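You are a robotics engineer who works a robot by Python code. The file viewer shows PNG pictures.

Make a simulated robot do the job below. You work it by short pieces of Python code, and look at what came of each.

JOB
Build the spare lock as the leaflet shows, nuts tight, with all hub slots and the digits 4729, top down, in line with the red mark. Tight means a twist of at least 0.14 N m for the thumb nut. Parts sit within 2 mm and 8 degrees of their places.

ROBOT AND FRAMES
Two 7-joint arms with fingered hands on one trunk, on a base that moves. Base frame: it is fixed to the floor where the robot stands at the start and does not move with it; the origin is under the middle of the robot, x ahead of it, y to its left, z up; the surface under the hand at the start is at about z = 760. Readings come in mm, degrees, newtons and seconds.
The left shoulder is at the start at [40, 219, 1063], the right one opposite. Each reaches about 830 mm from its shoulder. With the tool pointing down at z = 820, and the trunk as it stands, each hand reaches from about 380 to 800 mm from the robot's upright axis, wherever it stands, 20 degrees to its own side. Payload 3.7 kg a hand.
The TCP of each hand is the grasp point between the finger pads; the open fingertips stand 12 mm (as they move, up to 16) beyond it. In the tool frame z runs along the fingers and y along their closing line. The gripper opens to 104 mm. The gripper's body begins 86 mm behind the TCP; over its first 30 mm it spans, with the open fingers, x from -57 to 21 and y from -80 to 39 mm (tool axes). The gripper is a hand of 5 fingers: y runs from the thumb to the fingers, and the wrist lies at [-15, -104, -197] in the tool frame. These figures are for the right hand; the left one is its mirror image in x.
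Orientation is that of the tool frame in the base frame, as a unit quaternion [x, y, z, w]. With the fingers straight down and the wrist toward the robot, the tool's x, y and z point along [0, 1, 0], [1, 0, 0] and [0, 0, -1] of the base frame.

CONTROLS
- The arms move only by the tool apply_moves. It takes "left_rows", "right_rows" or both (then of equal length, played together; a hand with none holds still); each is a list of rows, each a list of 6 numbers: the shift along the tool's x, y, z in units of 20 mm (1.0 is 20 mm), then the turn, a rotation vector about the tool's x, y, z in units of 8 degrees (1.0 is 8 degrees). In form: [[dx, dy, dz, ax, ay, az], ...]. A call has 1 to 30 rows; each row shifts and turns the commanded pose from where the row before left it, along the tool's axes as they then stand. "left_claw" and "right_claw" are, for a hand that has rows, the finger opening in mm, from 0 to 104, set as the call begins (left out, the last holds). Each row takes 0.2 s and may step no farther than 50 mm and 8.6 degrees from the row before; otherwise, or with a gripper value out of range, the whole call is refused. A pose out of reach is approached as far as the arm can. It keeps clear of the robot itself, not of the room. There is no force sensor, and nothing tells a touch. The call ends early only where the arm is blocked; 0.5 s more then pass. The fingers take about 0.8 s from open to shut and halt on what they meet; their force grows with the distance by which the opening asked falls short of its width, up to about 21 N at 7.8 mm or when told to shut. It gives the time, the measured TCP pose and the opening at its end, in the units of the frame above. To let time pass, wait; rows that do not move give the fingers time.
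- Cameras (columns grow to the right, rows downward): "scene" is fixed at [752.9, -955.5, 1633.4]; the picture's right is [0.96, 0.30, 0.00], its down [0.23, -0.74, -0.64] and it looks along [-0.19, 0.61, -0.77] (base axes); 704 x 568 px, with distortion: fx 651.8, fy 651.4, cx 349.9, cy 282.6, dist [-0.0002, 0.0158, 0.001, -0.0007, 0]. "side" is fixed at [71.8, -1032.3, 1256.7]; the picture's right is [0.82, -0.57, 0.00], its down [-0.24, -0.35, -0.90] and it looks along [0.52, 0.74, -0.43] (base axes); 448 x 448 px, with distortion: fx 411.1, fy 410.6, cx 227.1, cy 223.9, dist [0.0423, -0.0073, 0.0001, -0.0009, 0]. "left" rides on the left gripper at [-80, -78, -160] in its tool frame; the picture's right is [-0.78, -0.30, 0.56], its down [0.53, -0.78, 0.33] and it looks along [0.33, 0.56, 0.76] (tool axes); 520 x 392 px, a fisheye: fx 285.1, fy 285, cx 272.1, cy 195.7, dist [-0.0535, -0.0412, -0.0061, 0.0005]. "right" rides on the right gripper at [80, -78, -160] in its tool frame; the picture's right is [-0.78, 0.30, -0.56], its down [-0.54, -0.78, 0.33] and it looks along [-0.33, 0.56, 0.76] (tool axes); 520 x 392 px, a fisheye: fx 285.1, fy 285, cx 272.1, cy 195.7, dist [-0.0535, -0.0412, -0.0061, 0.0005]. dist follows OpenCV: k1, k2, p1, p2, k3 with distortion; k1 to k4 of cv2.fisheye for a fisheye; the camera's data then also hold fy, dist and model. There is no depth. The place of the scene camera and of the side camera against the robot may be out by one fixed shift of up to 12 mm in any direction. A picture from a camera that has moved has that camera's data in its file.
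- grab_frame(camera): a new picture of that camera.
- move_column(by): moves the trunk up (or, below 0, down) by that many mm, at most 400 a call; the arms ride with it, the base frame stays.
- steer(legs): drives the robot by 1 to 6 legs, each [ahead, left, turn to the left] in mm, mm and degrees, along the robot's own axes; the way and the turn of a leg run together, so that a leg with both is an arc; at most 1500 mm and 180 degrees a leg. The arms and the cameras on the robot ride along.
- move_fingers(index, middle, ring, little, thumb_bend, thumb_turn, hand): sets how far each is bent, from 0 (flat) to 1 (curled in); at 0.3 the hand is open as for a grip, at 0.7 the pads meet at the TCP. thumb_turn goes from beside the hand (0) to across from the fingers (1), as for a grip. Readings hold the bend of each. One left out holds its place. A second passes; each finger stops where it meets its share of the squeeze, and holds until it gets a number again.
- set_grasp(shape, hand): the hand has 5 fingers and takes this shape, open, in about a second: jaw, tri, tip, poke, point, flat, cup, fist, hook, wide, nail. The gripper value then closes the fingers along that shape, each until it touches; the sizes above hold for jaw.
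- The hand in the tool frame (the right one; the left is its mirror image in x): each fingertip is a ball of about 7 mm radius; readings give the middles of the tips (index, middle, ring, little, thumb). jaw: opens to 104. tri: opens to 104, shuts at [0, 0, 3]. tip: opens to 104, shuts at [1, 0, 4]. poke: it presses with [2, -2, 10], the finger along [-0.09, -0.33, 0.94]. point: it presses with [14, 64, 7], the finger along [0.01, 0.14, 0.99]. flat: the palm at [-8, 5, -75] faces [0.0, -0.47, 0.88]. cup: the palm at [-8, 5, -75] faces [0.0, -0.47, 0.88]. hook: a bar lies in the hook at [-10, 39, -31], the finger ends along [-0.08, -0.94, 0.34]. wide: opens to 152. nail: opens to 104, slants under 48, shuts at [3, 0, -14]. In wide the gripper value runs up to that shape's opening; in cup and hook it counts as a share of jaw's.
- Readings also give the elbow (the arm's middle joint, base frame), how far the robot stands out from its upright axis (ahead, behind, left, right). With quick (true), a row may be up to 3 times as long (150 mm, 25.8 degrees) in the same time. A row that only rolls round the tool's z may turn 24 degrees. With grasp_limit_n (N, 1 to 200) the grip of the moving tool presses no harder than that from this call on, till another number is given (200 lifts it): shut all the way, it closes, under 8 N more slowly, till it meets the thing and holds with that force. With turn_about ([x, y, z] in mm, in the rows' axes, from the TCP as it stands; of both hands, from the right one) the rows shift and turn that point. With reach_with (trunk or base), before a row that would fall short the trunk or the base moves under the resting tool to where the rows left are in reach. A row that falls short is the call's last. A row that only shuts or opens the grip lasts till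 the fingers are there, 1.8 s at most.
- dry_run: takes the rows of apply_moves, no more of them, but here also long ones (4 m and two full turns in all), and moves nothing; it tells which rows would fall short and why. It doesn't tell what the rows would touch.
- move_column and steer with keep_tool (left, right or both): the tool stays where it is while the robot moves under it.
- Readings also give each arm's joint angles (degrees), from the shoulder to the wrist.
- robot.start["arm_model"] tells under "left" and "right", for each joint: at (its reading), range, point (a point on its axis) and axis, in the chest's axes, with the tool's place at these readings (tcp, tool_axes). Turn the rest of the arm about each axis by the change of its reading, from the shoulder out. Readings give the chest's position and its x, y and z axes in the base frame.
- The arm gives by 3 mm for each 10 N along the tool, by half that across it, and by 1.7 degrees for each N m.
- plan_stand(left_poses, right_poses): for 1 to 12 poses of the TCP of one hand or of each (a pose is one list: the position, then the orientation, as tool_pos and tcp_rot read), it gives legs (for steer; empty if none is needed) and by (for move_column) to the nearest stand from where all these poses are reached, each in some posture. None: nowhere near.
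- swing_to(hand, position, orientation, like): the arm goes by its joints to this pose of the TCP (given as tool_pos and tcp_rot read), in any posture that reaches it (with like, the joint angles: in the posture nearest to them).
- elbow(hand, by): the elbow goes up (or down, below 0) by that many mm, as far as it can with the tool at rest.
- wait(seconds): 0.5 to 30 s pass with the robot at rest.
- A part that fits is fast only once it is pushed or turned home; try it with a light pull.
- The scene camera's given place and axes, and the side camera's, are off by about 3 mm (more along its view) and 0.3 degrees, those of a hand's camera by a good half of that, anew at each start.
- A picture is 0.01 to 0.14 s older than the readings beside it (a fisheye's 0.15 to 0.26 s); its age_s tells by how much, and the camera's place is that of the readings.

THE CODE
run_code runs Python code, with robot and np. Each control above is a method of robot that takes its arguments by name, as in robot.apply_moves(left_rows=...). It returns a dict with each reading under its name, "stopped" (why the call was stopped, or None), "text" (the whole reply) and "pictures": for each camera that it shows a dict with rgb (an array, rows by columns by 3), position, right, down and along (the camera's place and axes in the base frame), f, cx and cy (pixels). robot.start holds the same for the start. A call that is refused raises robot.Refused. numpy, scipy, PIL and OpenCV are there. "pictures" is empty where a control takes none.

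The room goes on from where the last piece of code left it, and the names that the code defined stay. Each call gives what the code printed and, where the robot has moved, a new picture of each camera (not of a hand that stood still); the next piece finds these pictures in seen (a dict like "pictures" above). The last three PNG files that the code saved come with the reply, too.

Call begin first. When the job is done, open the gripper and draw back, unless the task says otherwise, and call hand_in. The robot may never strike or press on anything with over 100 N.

Request:
begin()

```text
The code runs in /workdir/runs/start0.
clock: 0.0
left_tool_pos: [534.8, -17.8, 1023.9]
left_tcp_rot: [0.707, 0.707, 0.0, -0.001]
left_width: 103.7
left_shape: jaw
left_bend: [0.3, 0.3, 0.3, 0.3, 0.3, 0.97]
left_fingertips: [[-6.0, 57.3, 3.3], [10.9, 58.9, 4.6], [28.2, 59.9, 0.1], [44.3, 57.0, -18.9], [0.0, -59.4, 1.9]]
left_joint angles: [102.8, 12.3, -77.2, 85.8, -114.1, 95.0, -110.3]
left_elbow: [345.0, 267.0, 1139.4]
right_tool_pos: [333.8, -380.2, 1078.2]
right_tcp_rot: [0.707, 0.707, 0.0, -0.001]
right_width: 103.4
right_shape: jaw
right_bend: [0.3, 0.3, 0.3, 0.3, 0.3, 0.97]
right_fingertips: [[6.3, 58.6, 3.2], [-11.3, 59.9, 5.0], [-27.7, 58.5, -0.4], [-42.5, 57.0, -18.9], [0.4, -59.1, 1.9]]
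right_joint angles: [25.5, 94.1, 20.6, 121.5, 98.2, -95.6, 33.0]
right_elbow: [41.5, -538.3, 1099.3]
trunk travel left (down, up): [-300.0, 171.0]
robot x, y, heading: [-2.0, 0.6, 0.1]
stands out: [611.0, 399.0, 332.0, 605.0]
chest position: [0.9, -1.8, 1062.4]
chest axes: [[1.0, 0.0, -0.0011], [0.0, 1.0, 0.0019], [0.0011, -0.0019, 1.0]]
at 0 s; pictures: scene, right, left, side
```

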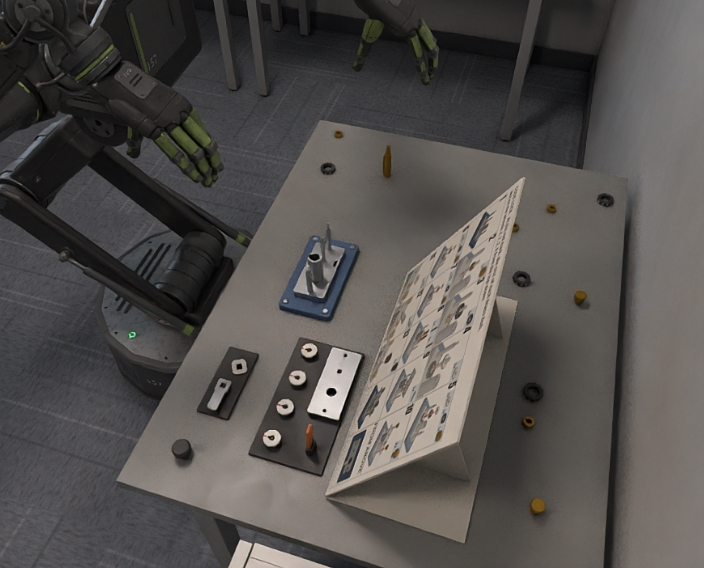

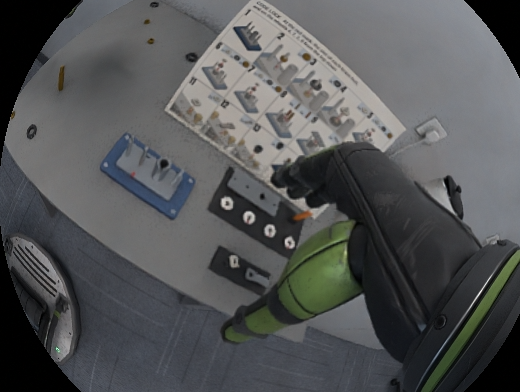

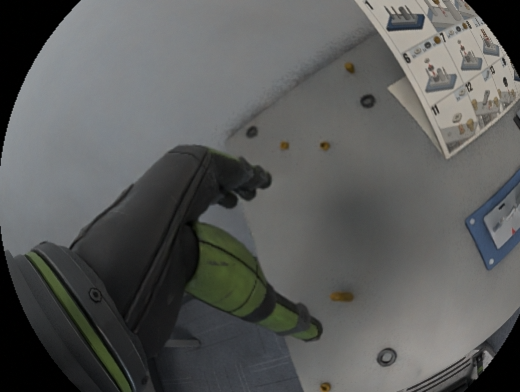

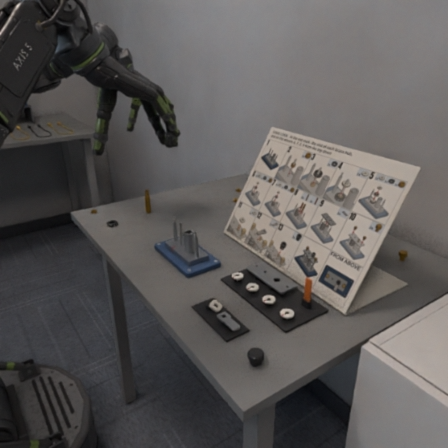

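```python
import numpy as np, cv2, json
from PIL import Image
print(robot.start.keys())
for k,v in robot.start['pictures'].items():
    print(k,{a:(b if a!='rgb' else b.shape) for a,b in v.items()})
print(json.dumps(robot.start['arm_model'],default=lambda o:o.tolist())[:4000])
print([m for m in dir(robot) if not m.startswith('_')])
def up(im,box,s,name):
    x0,y0,x1,y1=box
    c=im[y0:y1,x0:x1]
    c=cv2.resize(c,None,fx=s,fy=s,interpolation=cv2.INTER_CUBIC)
    Image.fromarray(c).save(name)
P=robot.start['pictures']
up(P['scene']['rgb'],(160,200,400,490),4,'a.png')
up(P['side']['rgb'],(210,110,430,330),5,'b.png')
up(P['right']['rgb'],(90,0,410,300),4,'c.png')
```

```text
dict_keys(['stopped', 'text', 'clock', 'left_tool_pos', 'left_tcp_rot', 'left_width', 'left_shape', 'left_bend', 'left_fingertips', 'left_joint angles', 'left_elbow', 'right_tool_pos', 'right_tcp_rot', 'right_width', 'right_shape', 'right_bend', 'right_fingertips', 'right_joint angles', 'right_elbow', 'trunk travel left (down, up)', 'robot x, y, heading', 'stands out', 'chest position', 'chest axes', 'pictures', 'arm_model'])
scene {'position': array([ 752.9, -955.5, 1633.4]), 'right': array([0.9551, 0.2962, 0.    ]), 'down': array([ 0.2281, -0.7355, -0.638 ]), 'along': array([-0.189 ,  0.6093, -0.7701]), 'f': 651.8, 'cx': 349.9, 'cy': 282.6, 'fy': 651.4, 'dist': array([-0.0002,  0.0158,  0.001 , -0.0007,  0.    ]), 'model': 'radial', 'age_s': 0.11, 'rgb': (568, 704, 3)}
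right {'position': array([ 256.8, -299.2, 1237.1]), 'right': array([ 0.2957, -0.7769,  0.5559]), 'down': array([-0.778 , -0.5335, -0.3317]), 'along': array([ 0.5543, -0.3344, -0.7622]), 'f': 285.1, 'cx': 272.1, 'cy': 195.7, 'fy': 285.0, 'dist': array([-0.0535, -0.0412, -0.0061,  0.0005]), 'model': 'fisheye', 'age_s': 0.205, 'rgb': (392, 520, 3)}
left {'position': array([ 458. ,  -96.2, 1185.1]), 'right': array([-0.2969, -0.7756, -0.5571]), 'down': array([-0.7782,  0.5346, -0.3296]), 'along': array([ 0.5535,  0.3356, -0.7623]), 'f': 285.1, 'cx': 272.1, 'cy': 195.7, 'fy': 285.0, 'dist': array([-0.0535, -0.0412, -0.0061,  0.0005]), 'model': 'fisheye', 'age_s': 0.198, 'rgb': (392, 520, 3)}
side {'position': array([   71.8, -1032.3,  1256.7]), 'right': array([ 0.8207, -0.5713,  0.    ]), 'down': array([-0.2437, -0.35  , -0.9045]), 'along': array([ 0.5168,  0.7423, -0.4265]), 'f': 411.1, 'cx': 227.1, 'cy': 223.9, 'fy': 410.6, 'dist': array([ 0.0423, -0.0073,  0.0001, -0.0009,  0.    ]), 'model': 'radial', 'age_s': 0.057, 'rgb': (448, 448, 3)}
{"left": {"at": [102.83, 12.33, -77.18, 85.77, -114.13, 94.97, -110.27], "range": [[-66.0, 170.0], [-23.0, 147.0], [-147.0, 147.0], [2.0, 144.0], [-164.0, 164.0], [-115.0, 115.0], [-172.0, 172.0]], "point": [[38.9, 152.7, 0.3], [38.9, 221.2, 0.2], [129.5, 241.5, 20.9], [344.0, 270.0, 74.5], [383.7, 188.2, 104.7], [428.2, 2.3, 160.4], [461.3, 2.1, 116.5]], "axis": [[0.0, -1.0, 0.0019], [-0.2231, 0.0019, 0.9748], [-0.9523, -0.2139, -0.2175], [0.2637, -0.2185, -0.9395], [-0.2233, 0.9337, -0.2798], [0.7486, 0.3481, 0.5643], [-0.6026, 0.0023, 0.798]], "slides": [false, false, false, false, false, false, false], "tcp": [532.8, -13.3, -36.7], "tool_axes": [[0.0, 1.0, -0.0029], [1.0, 0.0, 0.001], [0.001, -0.0029, -1.0]]}, "right": {"at": [25.52,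 94.13, 20.55, 121.53, 98.18, -95.58, 33.04], "range": [[-66.0, 170.0], [-23.0, 147.0], [-147.0, 147.0], [2.0, 144.0], [-164.0, 164.0], [-115.0, 115.0], [-172.0, 172.0]], "point": [[38.9, -148.6, 0.9], [38.9, -217.1, 1.0], [35.9, -312.0, 7.4], [42.9, -532.9, 36.7], [106.5, -498.6, 99.6], [227.4, -390.3, 214.8], [260.6, -390.4, 170.9]], "axis": [[0.0, -1.0, 0.0019], [-0.902, -0.0008, -0.4318], [-0.0311, -0.9973, 0.0669], [-0.7199, 0.0687, 0.6906], [0.6073, 0.5443, 0.5788], [0.4351, -0.8374, 0.3309], [0.6026, -0.0022, -0.7981]], "slides": [false, false, false, false, false, false, false], "tcp": [332.1, -375.8, 17.6], "tool_axes": [[0.0, 1.0, -0.0027], [1.0, 0.0, 0.001], [0.001, -0.0027, -1.0]]}}
['Refused', 'start']
at 0 s; pictures: a.png, b.png, c.png
```

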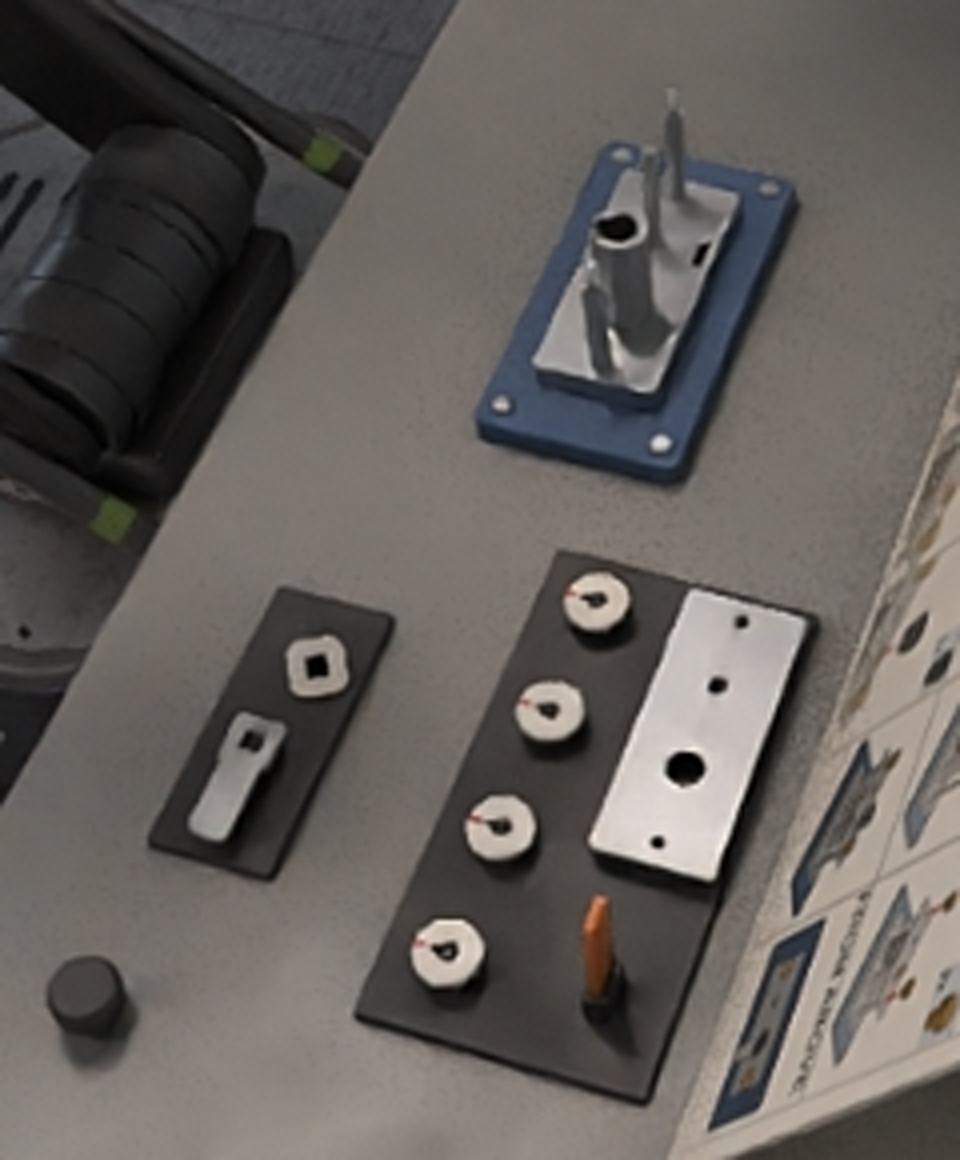

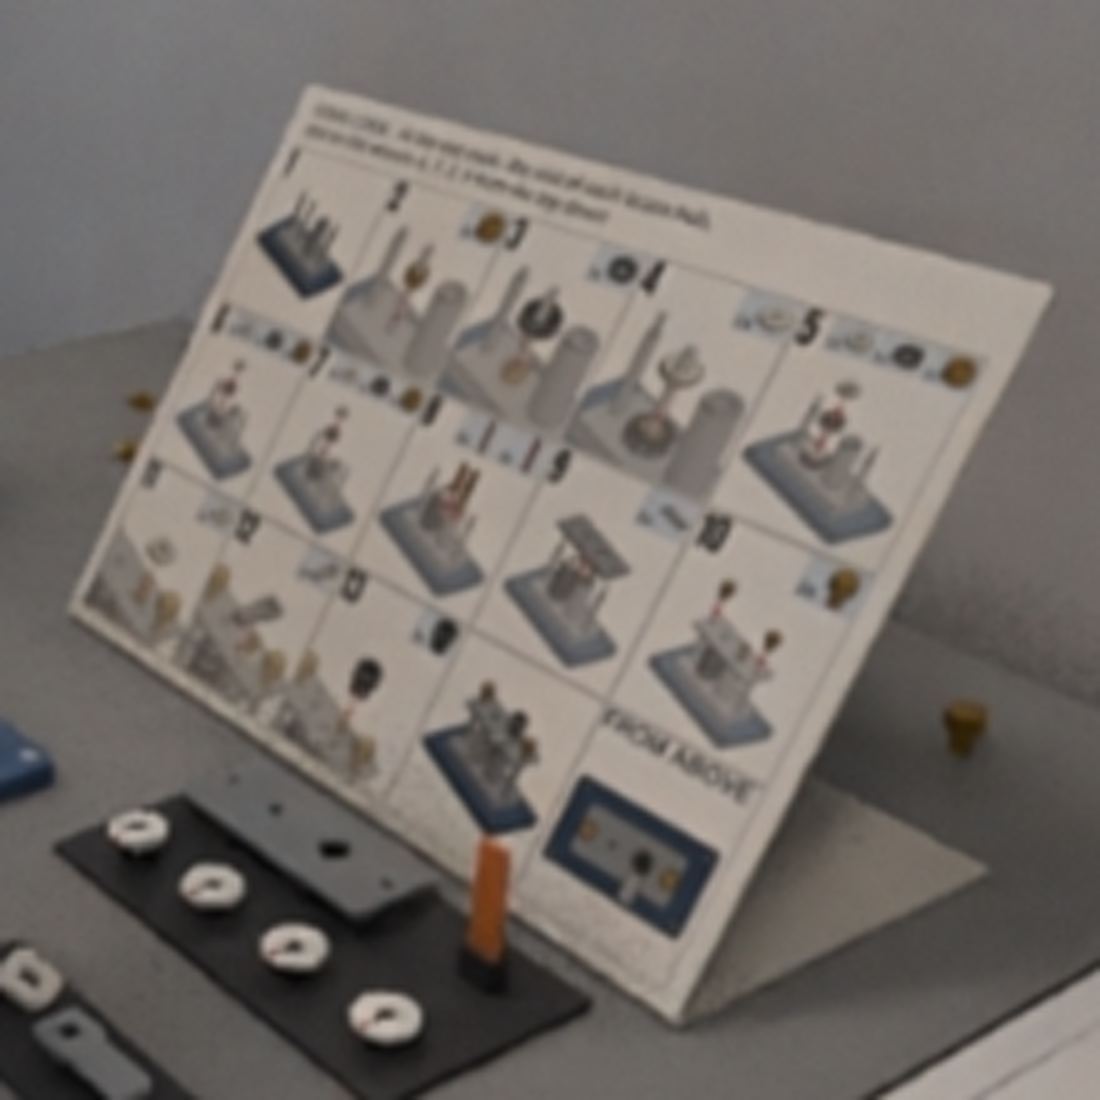

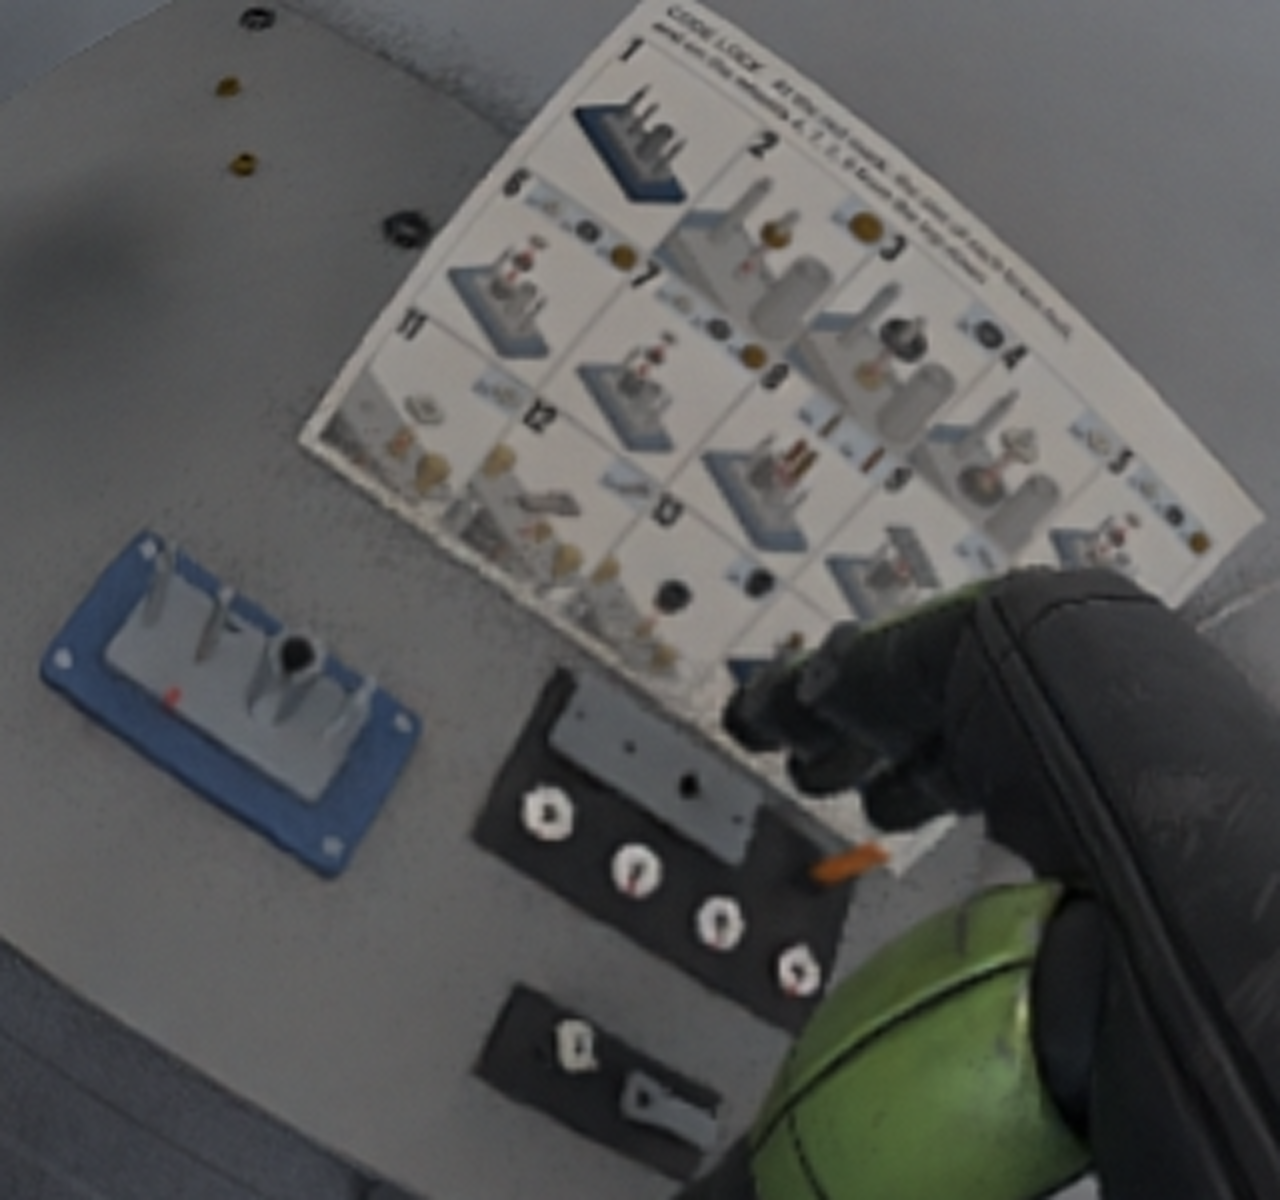

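```python
lib = r'''
import numpy as np, cv2, time
from PIL import Image
from scipy.spatial.transform import Rotation as Ro
from scipy.optimize import least_squares
np.set_printoptions(precision=2,suppress=True,linewidth=160)
def A(*a): return np.array(a[0] if len(a)==1 else a,float)
def unit(v): v=np.asarray(v,float); return v/np.linalg.norm(v)
def camR(c):
    M=np.array([c['right'],c['down'],c['along']],float)
    U,_,Vt=np.linalg.svd(M); return U@Vt
def proj(c,P):
    P=np.asarray(P,float); sh=P.shape[:-1]
    Q=(P.reshape(-1,3)-c['position'])@camR(c).T
    d=c['dist']
    if c['model']=='fisheye':
        r=np.hypot(Q[:,0],Q[:,1]); th=np.arctan2(r,Q[:,2]); t2=th*th
        td=th*(1+d[0]*t2+d[1]*t2**2+d[2]*t2**3+d[3]*t2**4)
        td=np.where(th>1.3,5,td)
        s=td/np.maximum(r,1e-9); x=Q[:,0]*s; y=Q[:,1]*s
    elif c['model']=='pin':
        x=Q[:,0]/Q[:,2]; y=Q[:,1]/Q[:,2]
    else:
        a=Q[:,0]/Q[:,2]; b=Q[:,1]/Q[:,2]; r2=a*a+b*b
        k=1+d[0]*r2+d[1]*r2**2+d[4]*r2**3
        x=a*k+2*d[2]*a*b+d[3]*(r2+2*a*a); y=b*k+d[2]*(r2+2*b*b)+2*d[3]*a*b
    return np.stack([c['f']*x+c['cx'],c['fy']*y+c['cy']],-1).reshape(sh+(2,))
def ray(c,uv):
    uv=np.asarray(uv,float); sh=uv.shape[:-1]; uv=uv.reshape(-1,2)
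    x=(uv[:,0]-c['cx'])/c['f']; y=(uv[:,1]-c['cy'])/c['fy']; d=c['dist']
    if c['model']=='fisheye':
        td=np.hypot(x,y); th=td.copy()
        for i in range(20):
            t2=th*th
            f=th*(1+d[0]*t2+d[1]*t2**2+d[2]*t2**3+d[3]*t2**4)-td
            g=1+3*d[0]*t2+5*d[1]*t2**2+7*d[2]*t2**3+9*d[3]*t2**4
            th=np.clip(th-f/np.maximum(g,0.1),0,1.3)
        s=np.sin(th)/np.maximum(td,1e-9); Q=np.stack([x*s,y*s,np.cos(th)],-1)
    elif c['model']=='pin':
        Q=np.stack([x,y,np.ones_like(x)],-1)
    else:
        a=x.copy(); b=y.copy()
        for i in range(10):
            r2=a*a+b*b; k=1+d[0]*r2+d[1]*r2**2+d[4]*r2**3
            a=(x-2*d[2]*a*b-d[3]*(r2+2*a*a))/k; b=(y-d[2]*(r2+2*b*b)-2*d[3]*a*b)/k
        Q=np.stack([a,b,np.ones_like(a)],-1)
    Q=Q/np.linalg.norm(Q,axis=1,keepdims=True)
    return (Q@camR(c)).reshape(sh+(3,))
def onz(c,uv,z):
    r=ray(c,uv); t=(z-c['position'][2])/r[...,2]
    return c['position']+r*t[...,None]
def tri(obs):
    M=np.zeros((3,3)); b=np.zeros(3)
    for c,uv in obs:
        r=ray(c,uv); N=np.eye(3)-np.outer(r,r); M+=N; b+=N@c['position']
    p=np.linalg.solve(M,b)
    return p,[np.round(proj(c,p)-uv,1) for c,uv in obs]
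def save(im,name): Image.fromarray(np.clip(im,0,255).astype(np.uint8)).save(name)
def gain(im,g=None):
    im=im.astype(np.float32)
    if g is None: g=245/max(np.percentile(im,99.5),1)
    return np.clip(im*g,0,255).astype(np.uint8)
def sample(c,P,interp=cv2.INTER_CUBIC):
    uv=proj(c,P).astype(np.float32)
    return cv2.remap(c['rgb'],uv[...,0],uv[...,1],interp)
def rect(c,o,ex,ey,w,h,s):
    u,v=np.meshgrid(np.arange(int(w*s))/s,np.arange(int(h*s))/s)
    return sample(c,A(o)+u[...,None]*A(ex)+v[...,None]*A(ey))
def top(c,ctr,half,s,grid=10,g=None):
    # view on plane z=ctr[2]; picture up = +x, right = -y
    ctr=A(ctr); im=gain(rect(c,ctr+A(half,half,0),[0,-1,0],[-1,0,0],2*half,2*half,s),g).copy()
    if grid:
        for x in np.arange(np.ceil((ctr[0]-half)/grid)*grid,ctr[0]+half,grid):
            v=int(round((ctr[0]+half-x)*s)); cv2.putText(im,str(int(x)),(0,v+4),0,0.4,(255,255,0),1)
            for y in np.arange(np.ceil((ctr[1]-half)/grid)*grid,ctr[1]+half,grid):
                u=int(round((ctr[1]+half-y)*s)); cv2.circle(im,(u,v),1,(0,255,255),-1)
        for y in np.arange(np.ceil((ctr[1]-half)/grid)*grid,ctr[1]+half,grid):
            u=int(round((ctr[1]+half-y)*s)); cv2.putText(im,str(int(y)),(u-16,12),0,0.4,(255,255,0),1)
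    return im
def vcam(c,ctr,half,n=700,upv=(0,0,1)):
    # virtual pinhole camera at the same place that looks at ctr, upright
    al=unit(A(ctr)-c['position']); r=np.cross(al,upv)
    if np.linalg.norm(r)<1e-3: r=np.cross(al,[1,0,0])
    r=unit(r); d=np.cross(al,r); f=n/2*np.linalg.norm(A(ctr)-c['position'])/half
    v=dict(position=c['position'],right=r,down=d,along=al,f=f,fy=f,cx=n/2,cy=n/2,dist=None,model='pin')
    uu,vv=np.meshgrid(np.arange(n),np.arange(n))
    v['rgb']=sample(c,c['position']+ray(v,np.stack([uu,vv],-1))*100)
    return v
def ticks(im,step=50):
    im=im.copy(); h,w=im.shape[:2]
    for u in range(0,w,step):
        cv2.line(im,(u,0),(u,6),(255,255,0),1)
        if u%(2*step)==0: cv2.putText(im,str(u),(u+2,18),0,0.4,(255,255,0),1)
    for v in range(0,h,step):
        cv2.line(im,(0,v),(6,v),(255,255,0),1)
        if v%(2*step)==0: cv2.putText(im,str(v),(8,v+4),0,0.4,(255,255,0),1)
    return im
def Rz(a): return Ro.from_euler('z',a,degrees=True).as_matrix()
def Rx(a): return Ro.from_euler('x',a,degrees=True).as_matrix()
def Ry(a): return Ro.from_euler('y',a,degrees=True).as_matrix()
RD=np.array([[0,1,0],[1,0,0],[0,0,-1]],float).T
def down(yaw=0,pitch=0,roll=0):
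    # yaw about world z; pitch>0 tips the fingers forward (away from wrist)
    return Rz(yaw)@Ry(-pitch)@Rx(roll)@RD
def quat(R): return Ro.from_matrix(R).as_quat().tolist()
'''
open('lib.py','w').write(lib); exec(lib)
S=P['scene']; SD=P['side']
pts={'hubA':(338,134),'ringA':(328,168),'pin':(387,176),'hubB':(551,208),'hubC':(516,228),'ringB':(605,200),'ringC':(521,278),'nut1':(580,300),'ringD':(533,392),'hubD':(528,422),'nut2':(537,509),'knob':(181,451),'w1':(309,351),'w2':(297,378),'w3':(285,407),'w4':(272,438),'orange':(310,449),'base':(319,280),'tblNL':(320,121),'tblNR':(117,481),'tblFL':(628,178),'leafBR':(327,497),'standFR':(465,543),'standFL':(517,300)}
for k,v in pts.items(): print(k,onz(S,A(v),760))
print('TL',tri([(S,A(524,177)),(SD,A(210+310/5,110+85/5)),(P['right'],A(90+655/4,-3))]))
print('TR',tri([(S,A(459,441)),(SD,A(210+1052/5,110+287/5)),(P['right'],A(90+1265/4,520/4))]))
print('BL',tri([(SD,A(210+70/5,110+610/5)),(P['right'],A(90+300/4,440/4)),(P['left'],A(447,159))]))
print('BR',tri([(S,A(327,497)),(SD,A(210+680/5,110+1025/5))]))
print('ringA',tri([(S,A(328,168)),(SD,A(112,224)),(P['left'],A(386,356)),(P['right'],A(32,131))]))
```

```text
hubA [391.39 124.03 760.  ]
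ringA [406.06  12.25 760.  ]
pin [527.29  24.22 760.  ]
hubB [852.85  28.48 760.  ]
hubC [796.08 -45.45 760.  ]
ringB [950.78  82.34 760.  ]
ringC [ 821.62 -165.56  760.  ]
nut1 [ 924.26 -184.92  760.  ]
ringD [ 870.04 -388.81  760.  ]
hubD [ 869.27 -441.95  760.  ]
nut2 [ 897.57 -568.72  760.  ]
knob [ 400.4  -635.14  760.  ]
w1 [ 518.17 -419.63  760.  ]
w2 [ 517.14 -472.34  760.  ]
w3 [ 517.38 -525.07  760.  ]
w4 [ 517.39 -577.88  760.  ]
orange [ 575.8  -577.72  760.  ]
base [ 485.28 -274.75  760.  ]
tblNL [339.69 155.81 760.  ]
tblNR [ 335.89 -701.54  760.  ]
tblFL [991.17 162.09 760.  ]
leafBR [ 621.46 -637.12  760.  ]
standFR [ 813.13 -641.79  760.  ]
standFL [ 821.76 -216.79  760.  ]
TL (array([ 780.65, -213.5 , 1022.69]), [array([ 0.8, -0.7]), array([-1.2,  2. ]), array([ 2.2, -1.1])])
TR (array([ 769.93, -640.11, 1026.58]), [array([-0.2, -0.4]), array([-0.5,  1.7]), array([ 1. , -0.8])])
BL (array([ 628.33, -213.8 ,  765.25]), [array([-1. ,  0.2]), array([ 1.7, -0. ]), array([-0.9,  0.6])])
BR (array([ 622.03, -638.51,  763.98]), [array([-0. , -0.1]), array([0., 0.])])
ringA (array([406.16,  12.77, 761.18]), [array([ 0.1, -0.6]), array([0.3, 0.2]), array([-0.6,  1.3]), array([0.7, 0.2])])
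at 0 s; pictures: none, as the robot has not moved
```

```python
lib2 = r'''
def note(r):
    global last
    last=r
    return r
def meas(h,r=None):
    r=r or last
    return A(r[h+'_tool_pos']),Ro.from_quat(r[h+'_tcp_rot']).as_matrix()
def sync(h): cmd[h]=meas(h)
def mkrows(p0,R0,p1,R1,step=30,astep=7.5,nmin=1):
    w=Ro.from_matrix(R0.T@R1).as_rotvec(degrees=True)
    n=max(nmin,int(np.ceil(np.linalg.norm(p1-p0)/step-1e-9)),int(np.ceil(np.linalg.norm(w)/astep-1e-9)))
    rows=[]
    for k in range(n):
        Rk=R0@Ro.from_rotvec(w*k/n,degrees=True).as_matrix()
        rows.append(list(Rk.T@(p1-p0)/n/20)+list(w/n/8))
    return rows
def perr(h):
    p,R=meas(h); return p-cmd[h][0],Ro.from_matrix(R@cmd[h][1].T).as_rotvec(degrees=True)
def integ(p,R,rows):
    p=p.copy()
    for r in rows:
        p=p+R@A(r[:3])*20; R=R@Ro.from_rotvec(A(r[3:])*8,degrees=True).as_matrix()
    return p,R
def play(h,rows,claw=None,quiet=False,**kw):
    for i in range(0,len(rows),30):
        ch=[[float(x) for x in r] for r in rows[i:i+30]]
        a={h+'_rows':ch}
        if claw is not None and i==0: a[h+'_claw']=float(claw)
        r=note(robot.apply_moves(**a,**kw))
        cmd[h]=integ(*cmd[h],ch)
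        if r['stopped']:
            print('STOPPED',r['stopped']); print(h,'at',meas(h)[0],'err',*perr(h)); sync(h); raise RuntimeError('stopped')
    if not quiet: print(h,'at',meas(h)[0],'err',*perr(h),'w',last[h+'_width'],'t',last['clock'])
    return r
def go(h,p=None,R=None,claw=None,step=30,astep=7.5,hold=0,quiet=False,**kw):
    p0,R0=cmd[h]; p=p0 if p is None else A(p); R=R0 if R is None else R
    return play(h,mkrows(p0,R0,p,R,step,astep)+[[0]*6]*hold,claw,quiet,**kw)
def rel(h,d,**kw): return go(h,cmd[h][0]+A(d),**kw)
def path(h,wps,claw=None,step=30,astep=7.5,quiet=False,**kw):
    p0,R0=cmd[h]; rows=[]
    for p,R in wps:
        p=p0 if p is None else A(p); R=R0 if R is None else R
        rows+=mkrows(p0,R0,p,R,step,astep); p0,R0=p,R
    return play(h,rows,claw,quiet,**kw)
def dry(h,wps,step=50,astep=15):
    p0,R0=cmd[h]; rows=[]
    for p,R in wps:
        p=p0 if p is None else A(p); R=R0 if R is None else R
        rows+=mkrows(p0,R0,p,R,step,astep); p0,R0=p,R
    r=robot.dry_run(**{h+'_rows':[[float(x) for x in q] for q in rows]}); return r['text']
def grab(cam):
    r=robot.grab_frame(camera=cam); return r['pictures'][cam]
def grabn(cam,n=4):
    cs=[grab(cam) for i in range(n)]; c=dict(cs[-1]); c['rgb']=np.mean([k['rgb'].astype(np.float32) for k in cs],0); return c
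CAMP={'right':A(80,-78,-160),'left':A(-80,-78,-160)}
CAMA={'right':unit([-.33,.56,.76]),'left':unit([.33,.56,.76])}
'''
open('lib2.py','w').write(lib2); exec(lib2)
last=robot.start; cmd={}
for h in ('left','right'): cmd[h]=(meas(h)[0],RD.copy())
LO=A(780,-213.5,1023); LX=unit(A(770,-640,1026)-LO+A(622,-638.5,764)-A(628,-214,765)); LY=unit(A(628,-214,765)-LO+A(622,-638.5,764)-A(770,-640,1026)); LY=unit(LY-LX*(LY@LX)); LN=np.cross(LY,LX)
print(LX,LY,LN)
# hand pitched forward
for yaw,pit in [(0,45),(20,45),(0,60),(20,60),(30,30)]:
    R=down(yaw,pit)
    tgt=LO+LX*100+LY*110
    cp=tgt+LN*200
    p=cp-R@CAMP['right']
    box=np.array([[x,y,z] for x in(-58,28) for y in (-52,41) for z in (-129,-12)])
    print(yaw,pit,p,'clear',((p+box@R.T-LO)@LN).min(),'axis ang',np.degrees(np.arccos(-(R@CAMA['right'])@LN)))
    print(dry('right',[(p,R)])[:400])
```

```text
[-0.02 -1.    0.  ] [-0.5   0.01 -0.87] [-0.87  0.02  0.5 ]
0 45 [ 718.25 -389.18  969.9 ] clear 23.83859375612909 axis ang 27.78227926647252
every row is in reach
right fingertips at the last pose, as now bent (base frame): [[761.0, -382.0, 1009.0], [762.0, -399.0, 1009.0], [760.0, -416.0, 1012.0], [745.0, -431.0, 1024.0], [678.0, -388.0, 927.0]]
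20 45 [ 735.46 -326.8   969.9 ] clear -5.904240920830548 axis ang 21.905493105432218
every row is in reach
right fingertips at the last pose, as now bent (base frame): [[773.0, -305.0, 1009.0], [781.0, -320.0, 1009.0], [784.0, -337.0, 1012.0], [775.0, -356.0, 1024.0], [697.0, -339.0, 927.0]]
0 60 [ 727.52 -389.18 1015.44] clear 49.578815817137006 axis ang 40.02447067461899
every row is in reach
right fingertips at the last pose, as now bent (base frame): [[759.0, -382.0, 1065.0], [760.0, -399.0, 1065.0], [757.0, -416.0, 1067.0], [739.0, -431.0, 1075.0], [699.0, -388.0, 964.0]]
20 60 [ 744.17 -323.63 1015.44] clear 17.09129306271356 axis ang 36.04394763656297
every row is in reach
right fingertips at the last pose, as now bent (base frame): [[771.0, -306.0, 1065.0], [778.0, -321.0, 1065.0], [781.0, -338.0, 1067.0], [770.0, -359.0, 1075.0], [718.0, -332.0, 964.0]]
30 30 [ 717.74 -304.69  928.32] clear -27.40574917962812 axis ang 12.042548646005068
right hand would fall short: row 9 (row 9: joint 1, 5 at its end (1 is at the shoulder); short by 38.0 mm and 4.0 degrees; another posture of the arm reaches the last pose; with reach_with the robot looks for a place from which the rows are in reach)
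right fingertips at the last pose, as now bent (base frame): [[759.0, -272.0, 955.0], [769.0, -286.0, 955.0], [775.0, -302.0, 958.0], [773.0, -320.0,
at 0 s; pictures: scene, side
```

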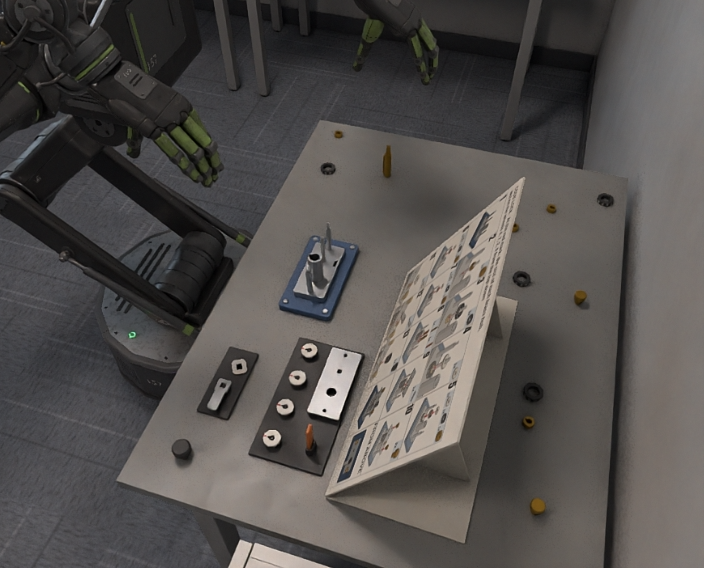

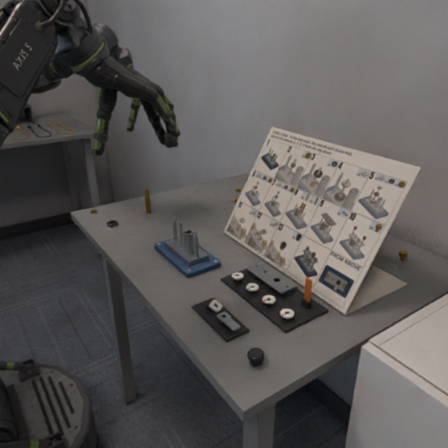

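```python
r=note(robot.set_grasp(shape='fist',hand='right'))
def leafpose(u,v,d,yaw=0,pit=55):
    R=down(yaw,pit); cp=LO+LX*u+LY*v+LN*d
    p=cp-R@CAMP['right']
    box=np.array([[x,y,z] for x in(-58,28) for y in (-52,41) for z in (-129,-12)])
    return p,R,((p+box@R.T-LO)@LN).min(),(p+box@R.T)[:,2].min()
p,R,cl,zm=leafpose(100,130,210); print(p,cl,zm)
go('right',[480,-380,1060],R)
go('right',p,R)
c=grabn('right',3)
def leafim(c,u0,v0,w,h,s): return gain(rect(c,LO+LX*u0+LY*v0,LX,LY,w,h,s))
save(leafim(c,-10,-10,300,260,4),'a.png')
```

```text
[ 707.1  -388.86  987.68] 49.775851932205214 951.9670951119145
right at [ 481.9 -379.6 1058.9] err [ 1.9  0.4 -1.1] [-0.1   0.17 -0.33] w 0.0 t 3.9
right at [ 707.3 -388.2  987.9] err [0.2  0.66 0.22] [-0.03  0.17 -0.47] w 0.0 t 6.6
at 7 s; pictures: scene, right, side, a.png
```

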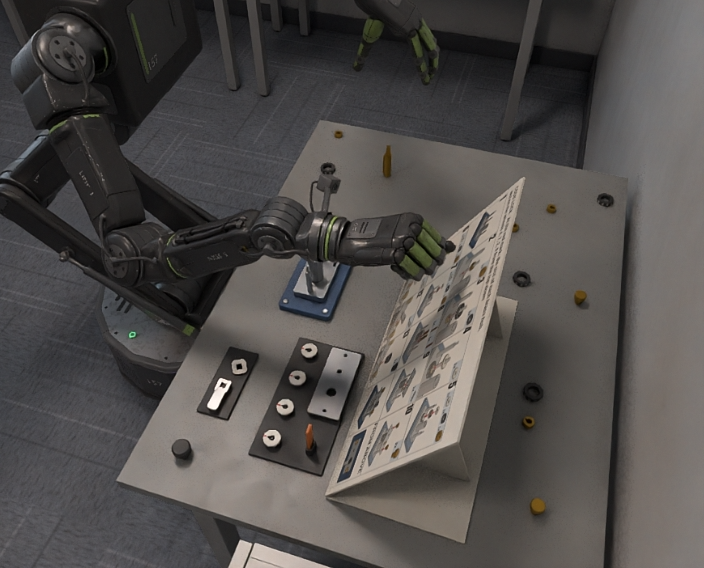

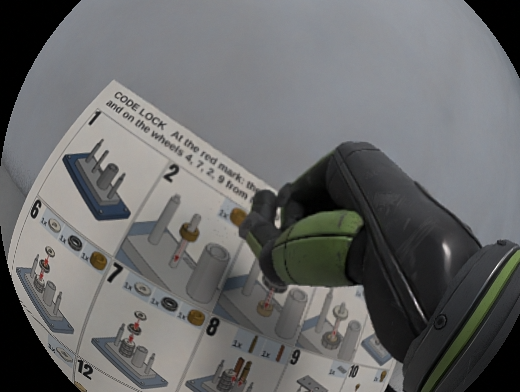

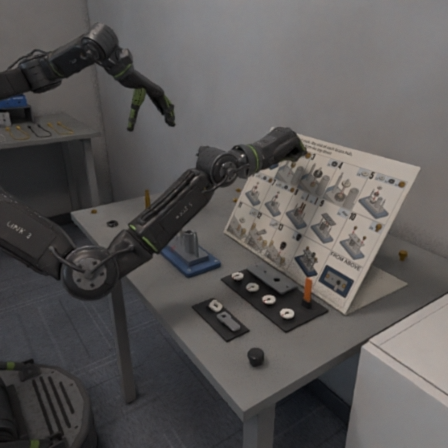

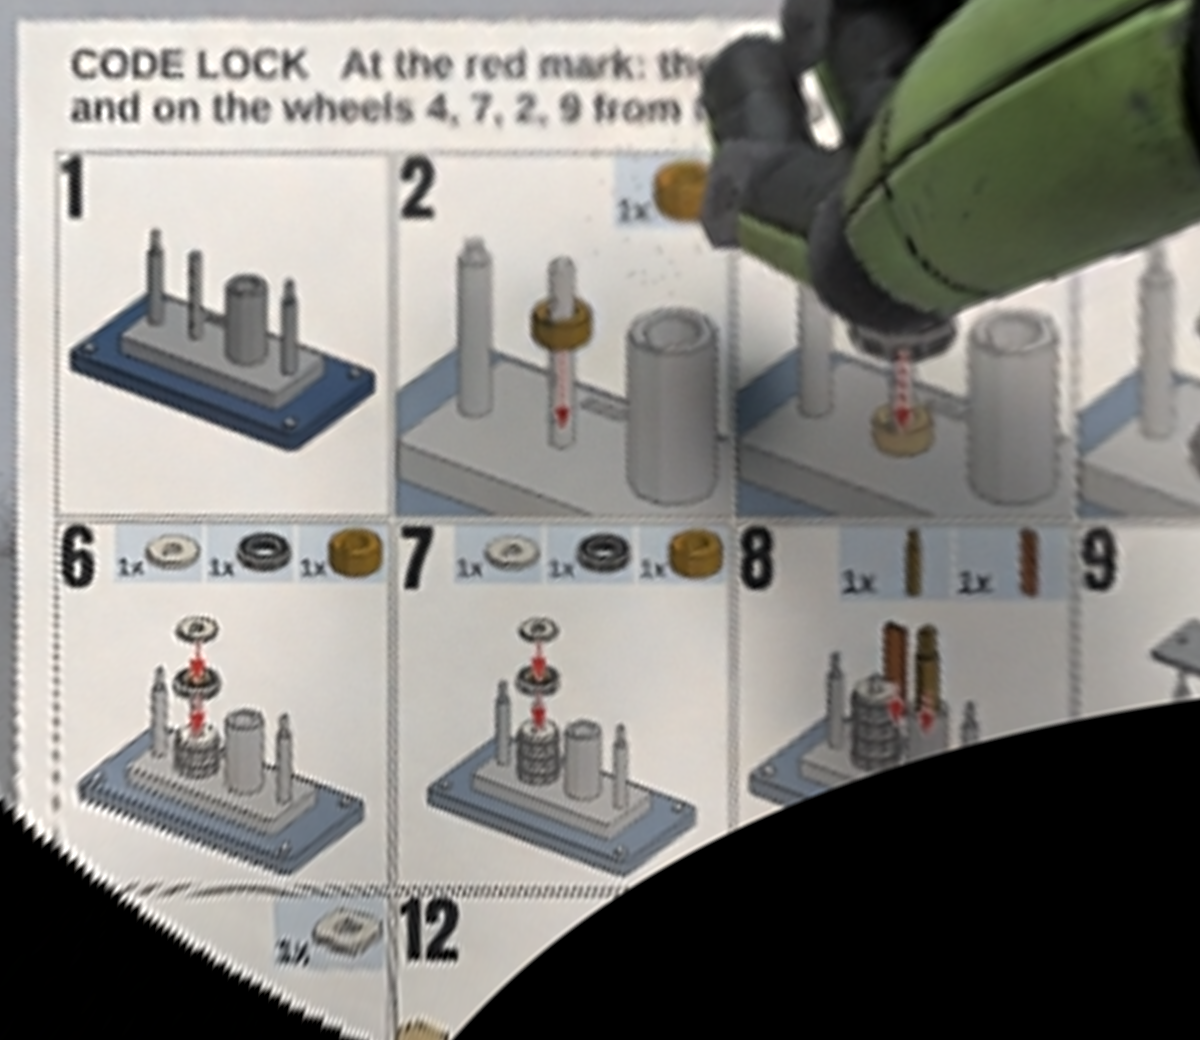

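```python
print(last['right_elbow'],last['right_joint angles'])
LF={}
for i,u in enumerate((215,300,390)):
    p,R,cl,zm=leafpose(u,120,190,0,50); print(p,cl,zm)
    go('right',p,R,hold=1); print(last['right_elbow'])
    c=grabn('right',4); LF[u,0]=c
    save(leafim(c,u-150,-5,190,220,6),'abc'[i]+'.png')
```

```text
[231.6, -390.5, 871.6] [40.7, 32.8, -4.1, 83.7, 32.6, -31.2, 0.3]
[ 724.16 -504.26  971.4 ] 21.173956037961904 939.2819537799908
right at [ 722.7 -503.6  972.6] err [-1.46  0.66  1.2 ] [ 0.11  0.24 -0.04] w 0.0 t 8.0
[232.8, -437.4, 939.7]
[ 722.56 -589.25  971.6 ] 21.17395603796177 939.4816829125697
right at [ 722.1 -587.7  971.7] err [-0.46  1.55  0.1 ] [ 0.11  0.24 -0.04] w 0.0 t 9.9
[264.2, -430.1, 986.6]
[ 720.87 -679.23  971.81] 21.173956037961766 939.6931608176533
right at [ 721.4 -605.2  973.8] err [ 0.53 74.03  1.99] [0.07 0.06 0.03] w 0.0 t 10.6
[279.2, -425.9, 1036.9]
at 11 s; pictures: scene, right, side, a.png, b.png, c.png
```

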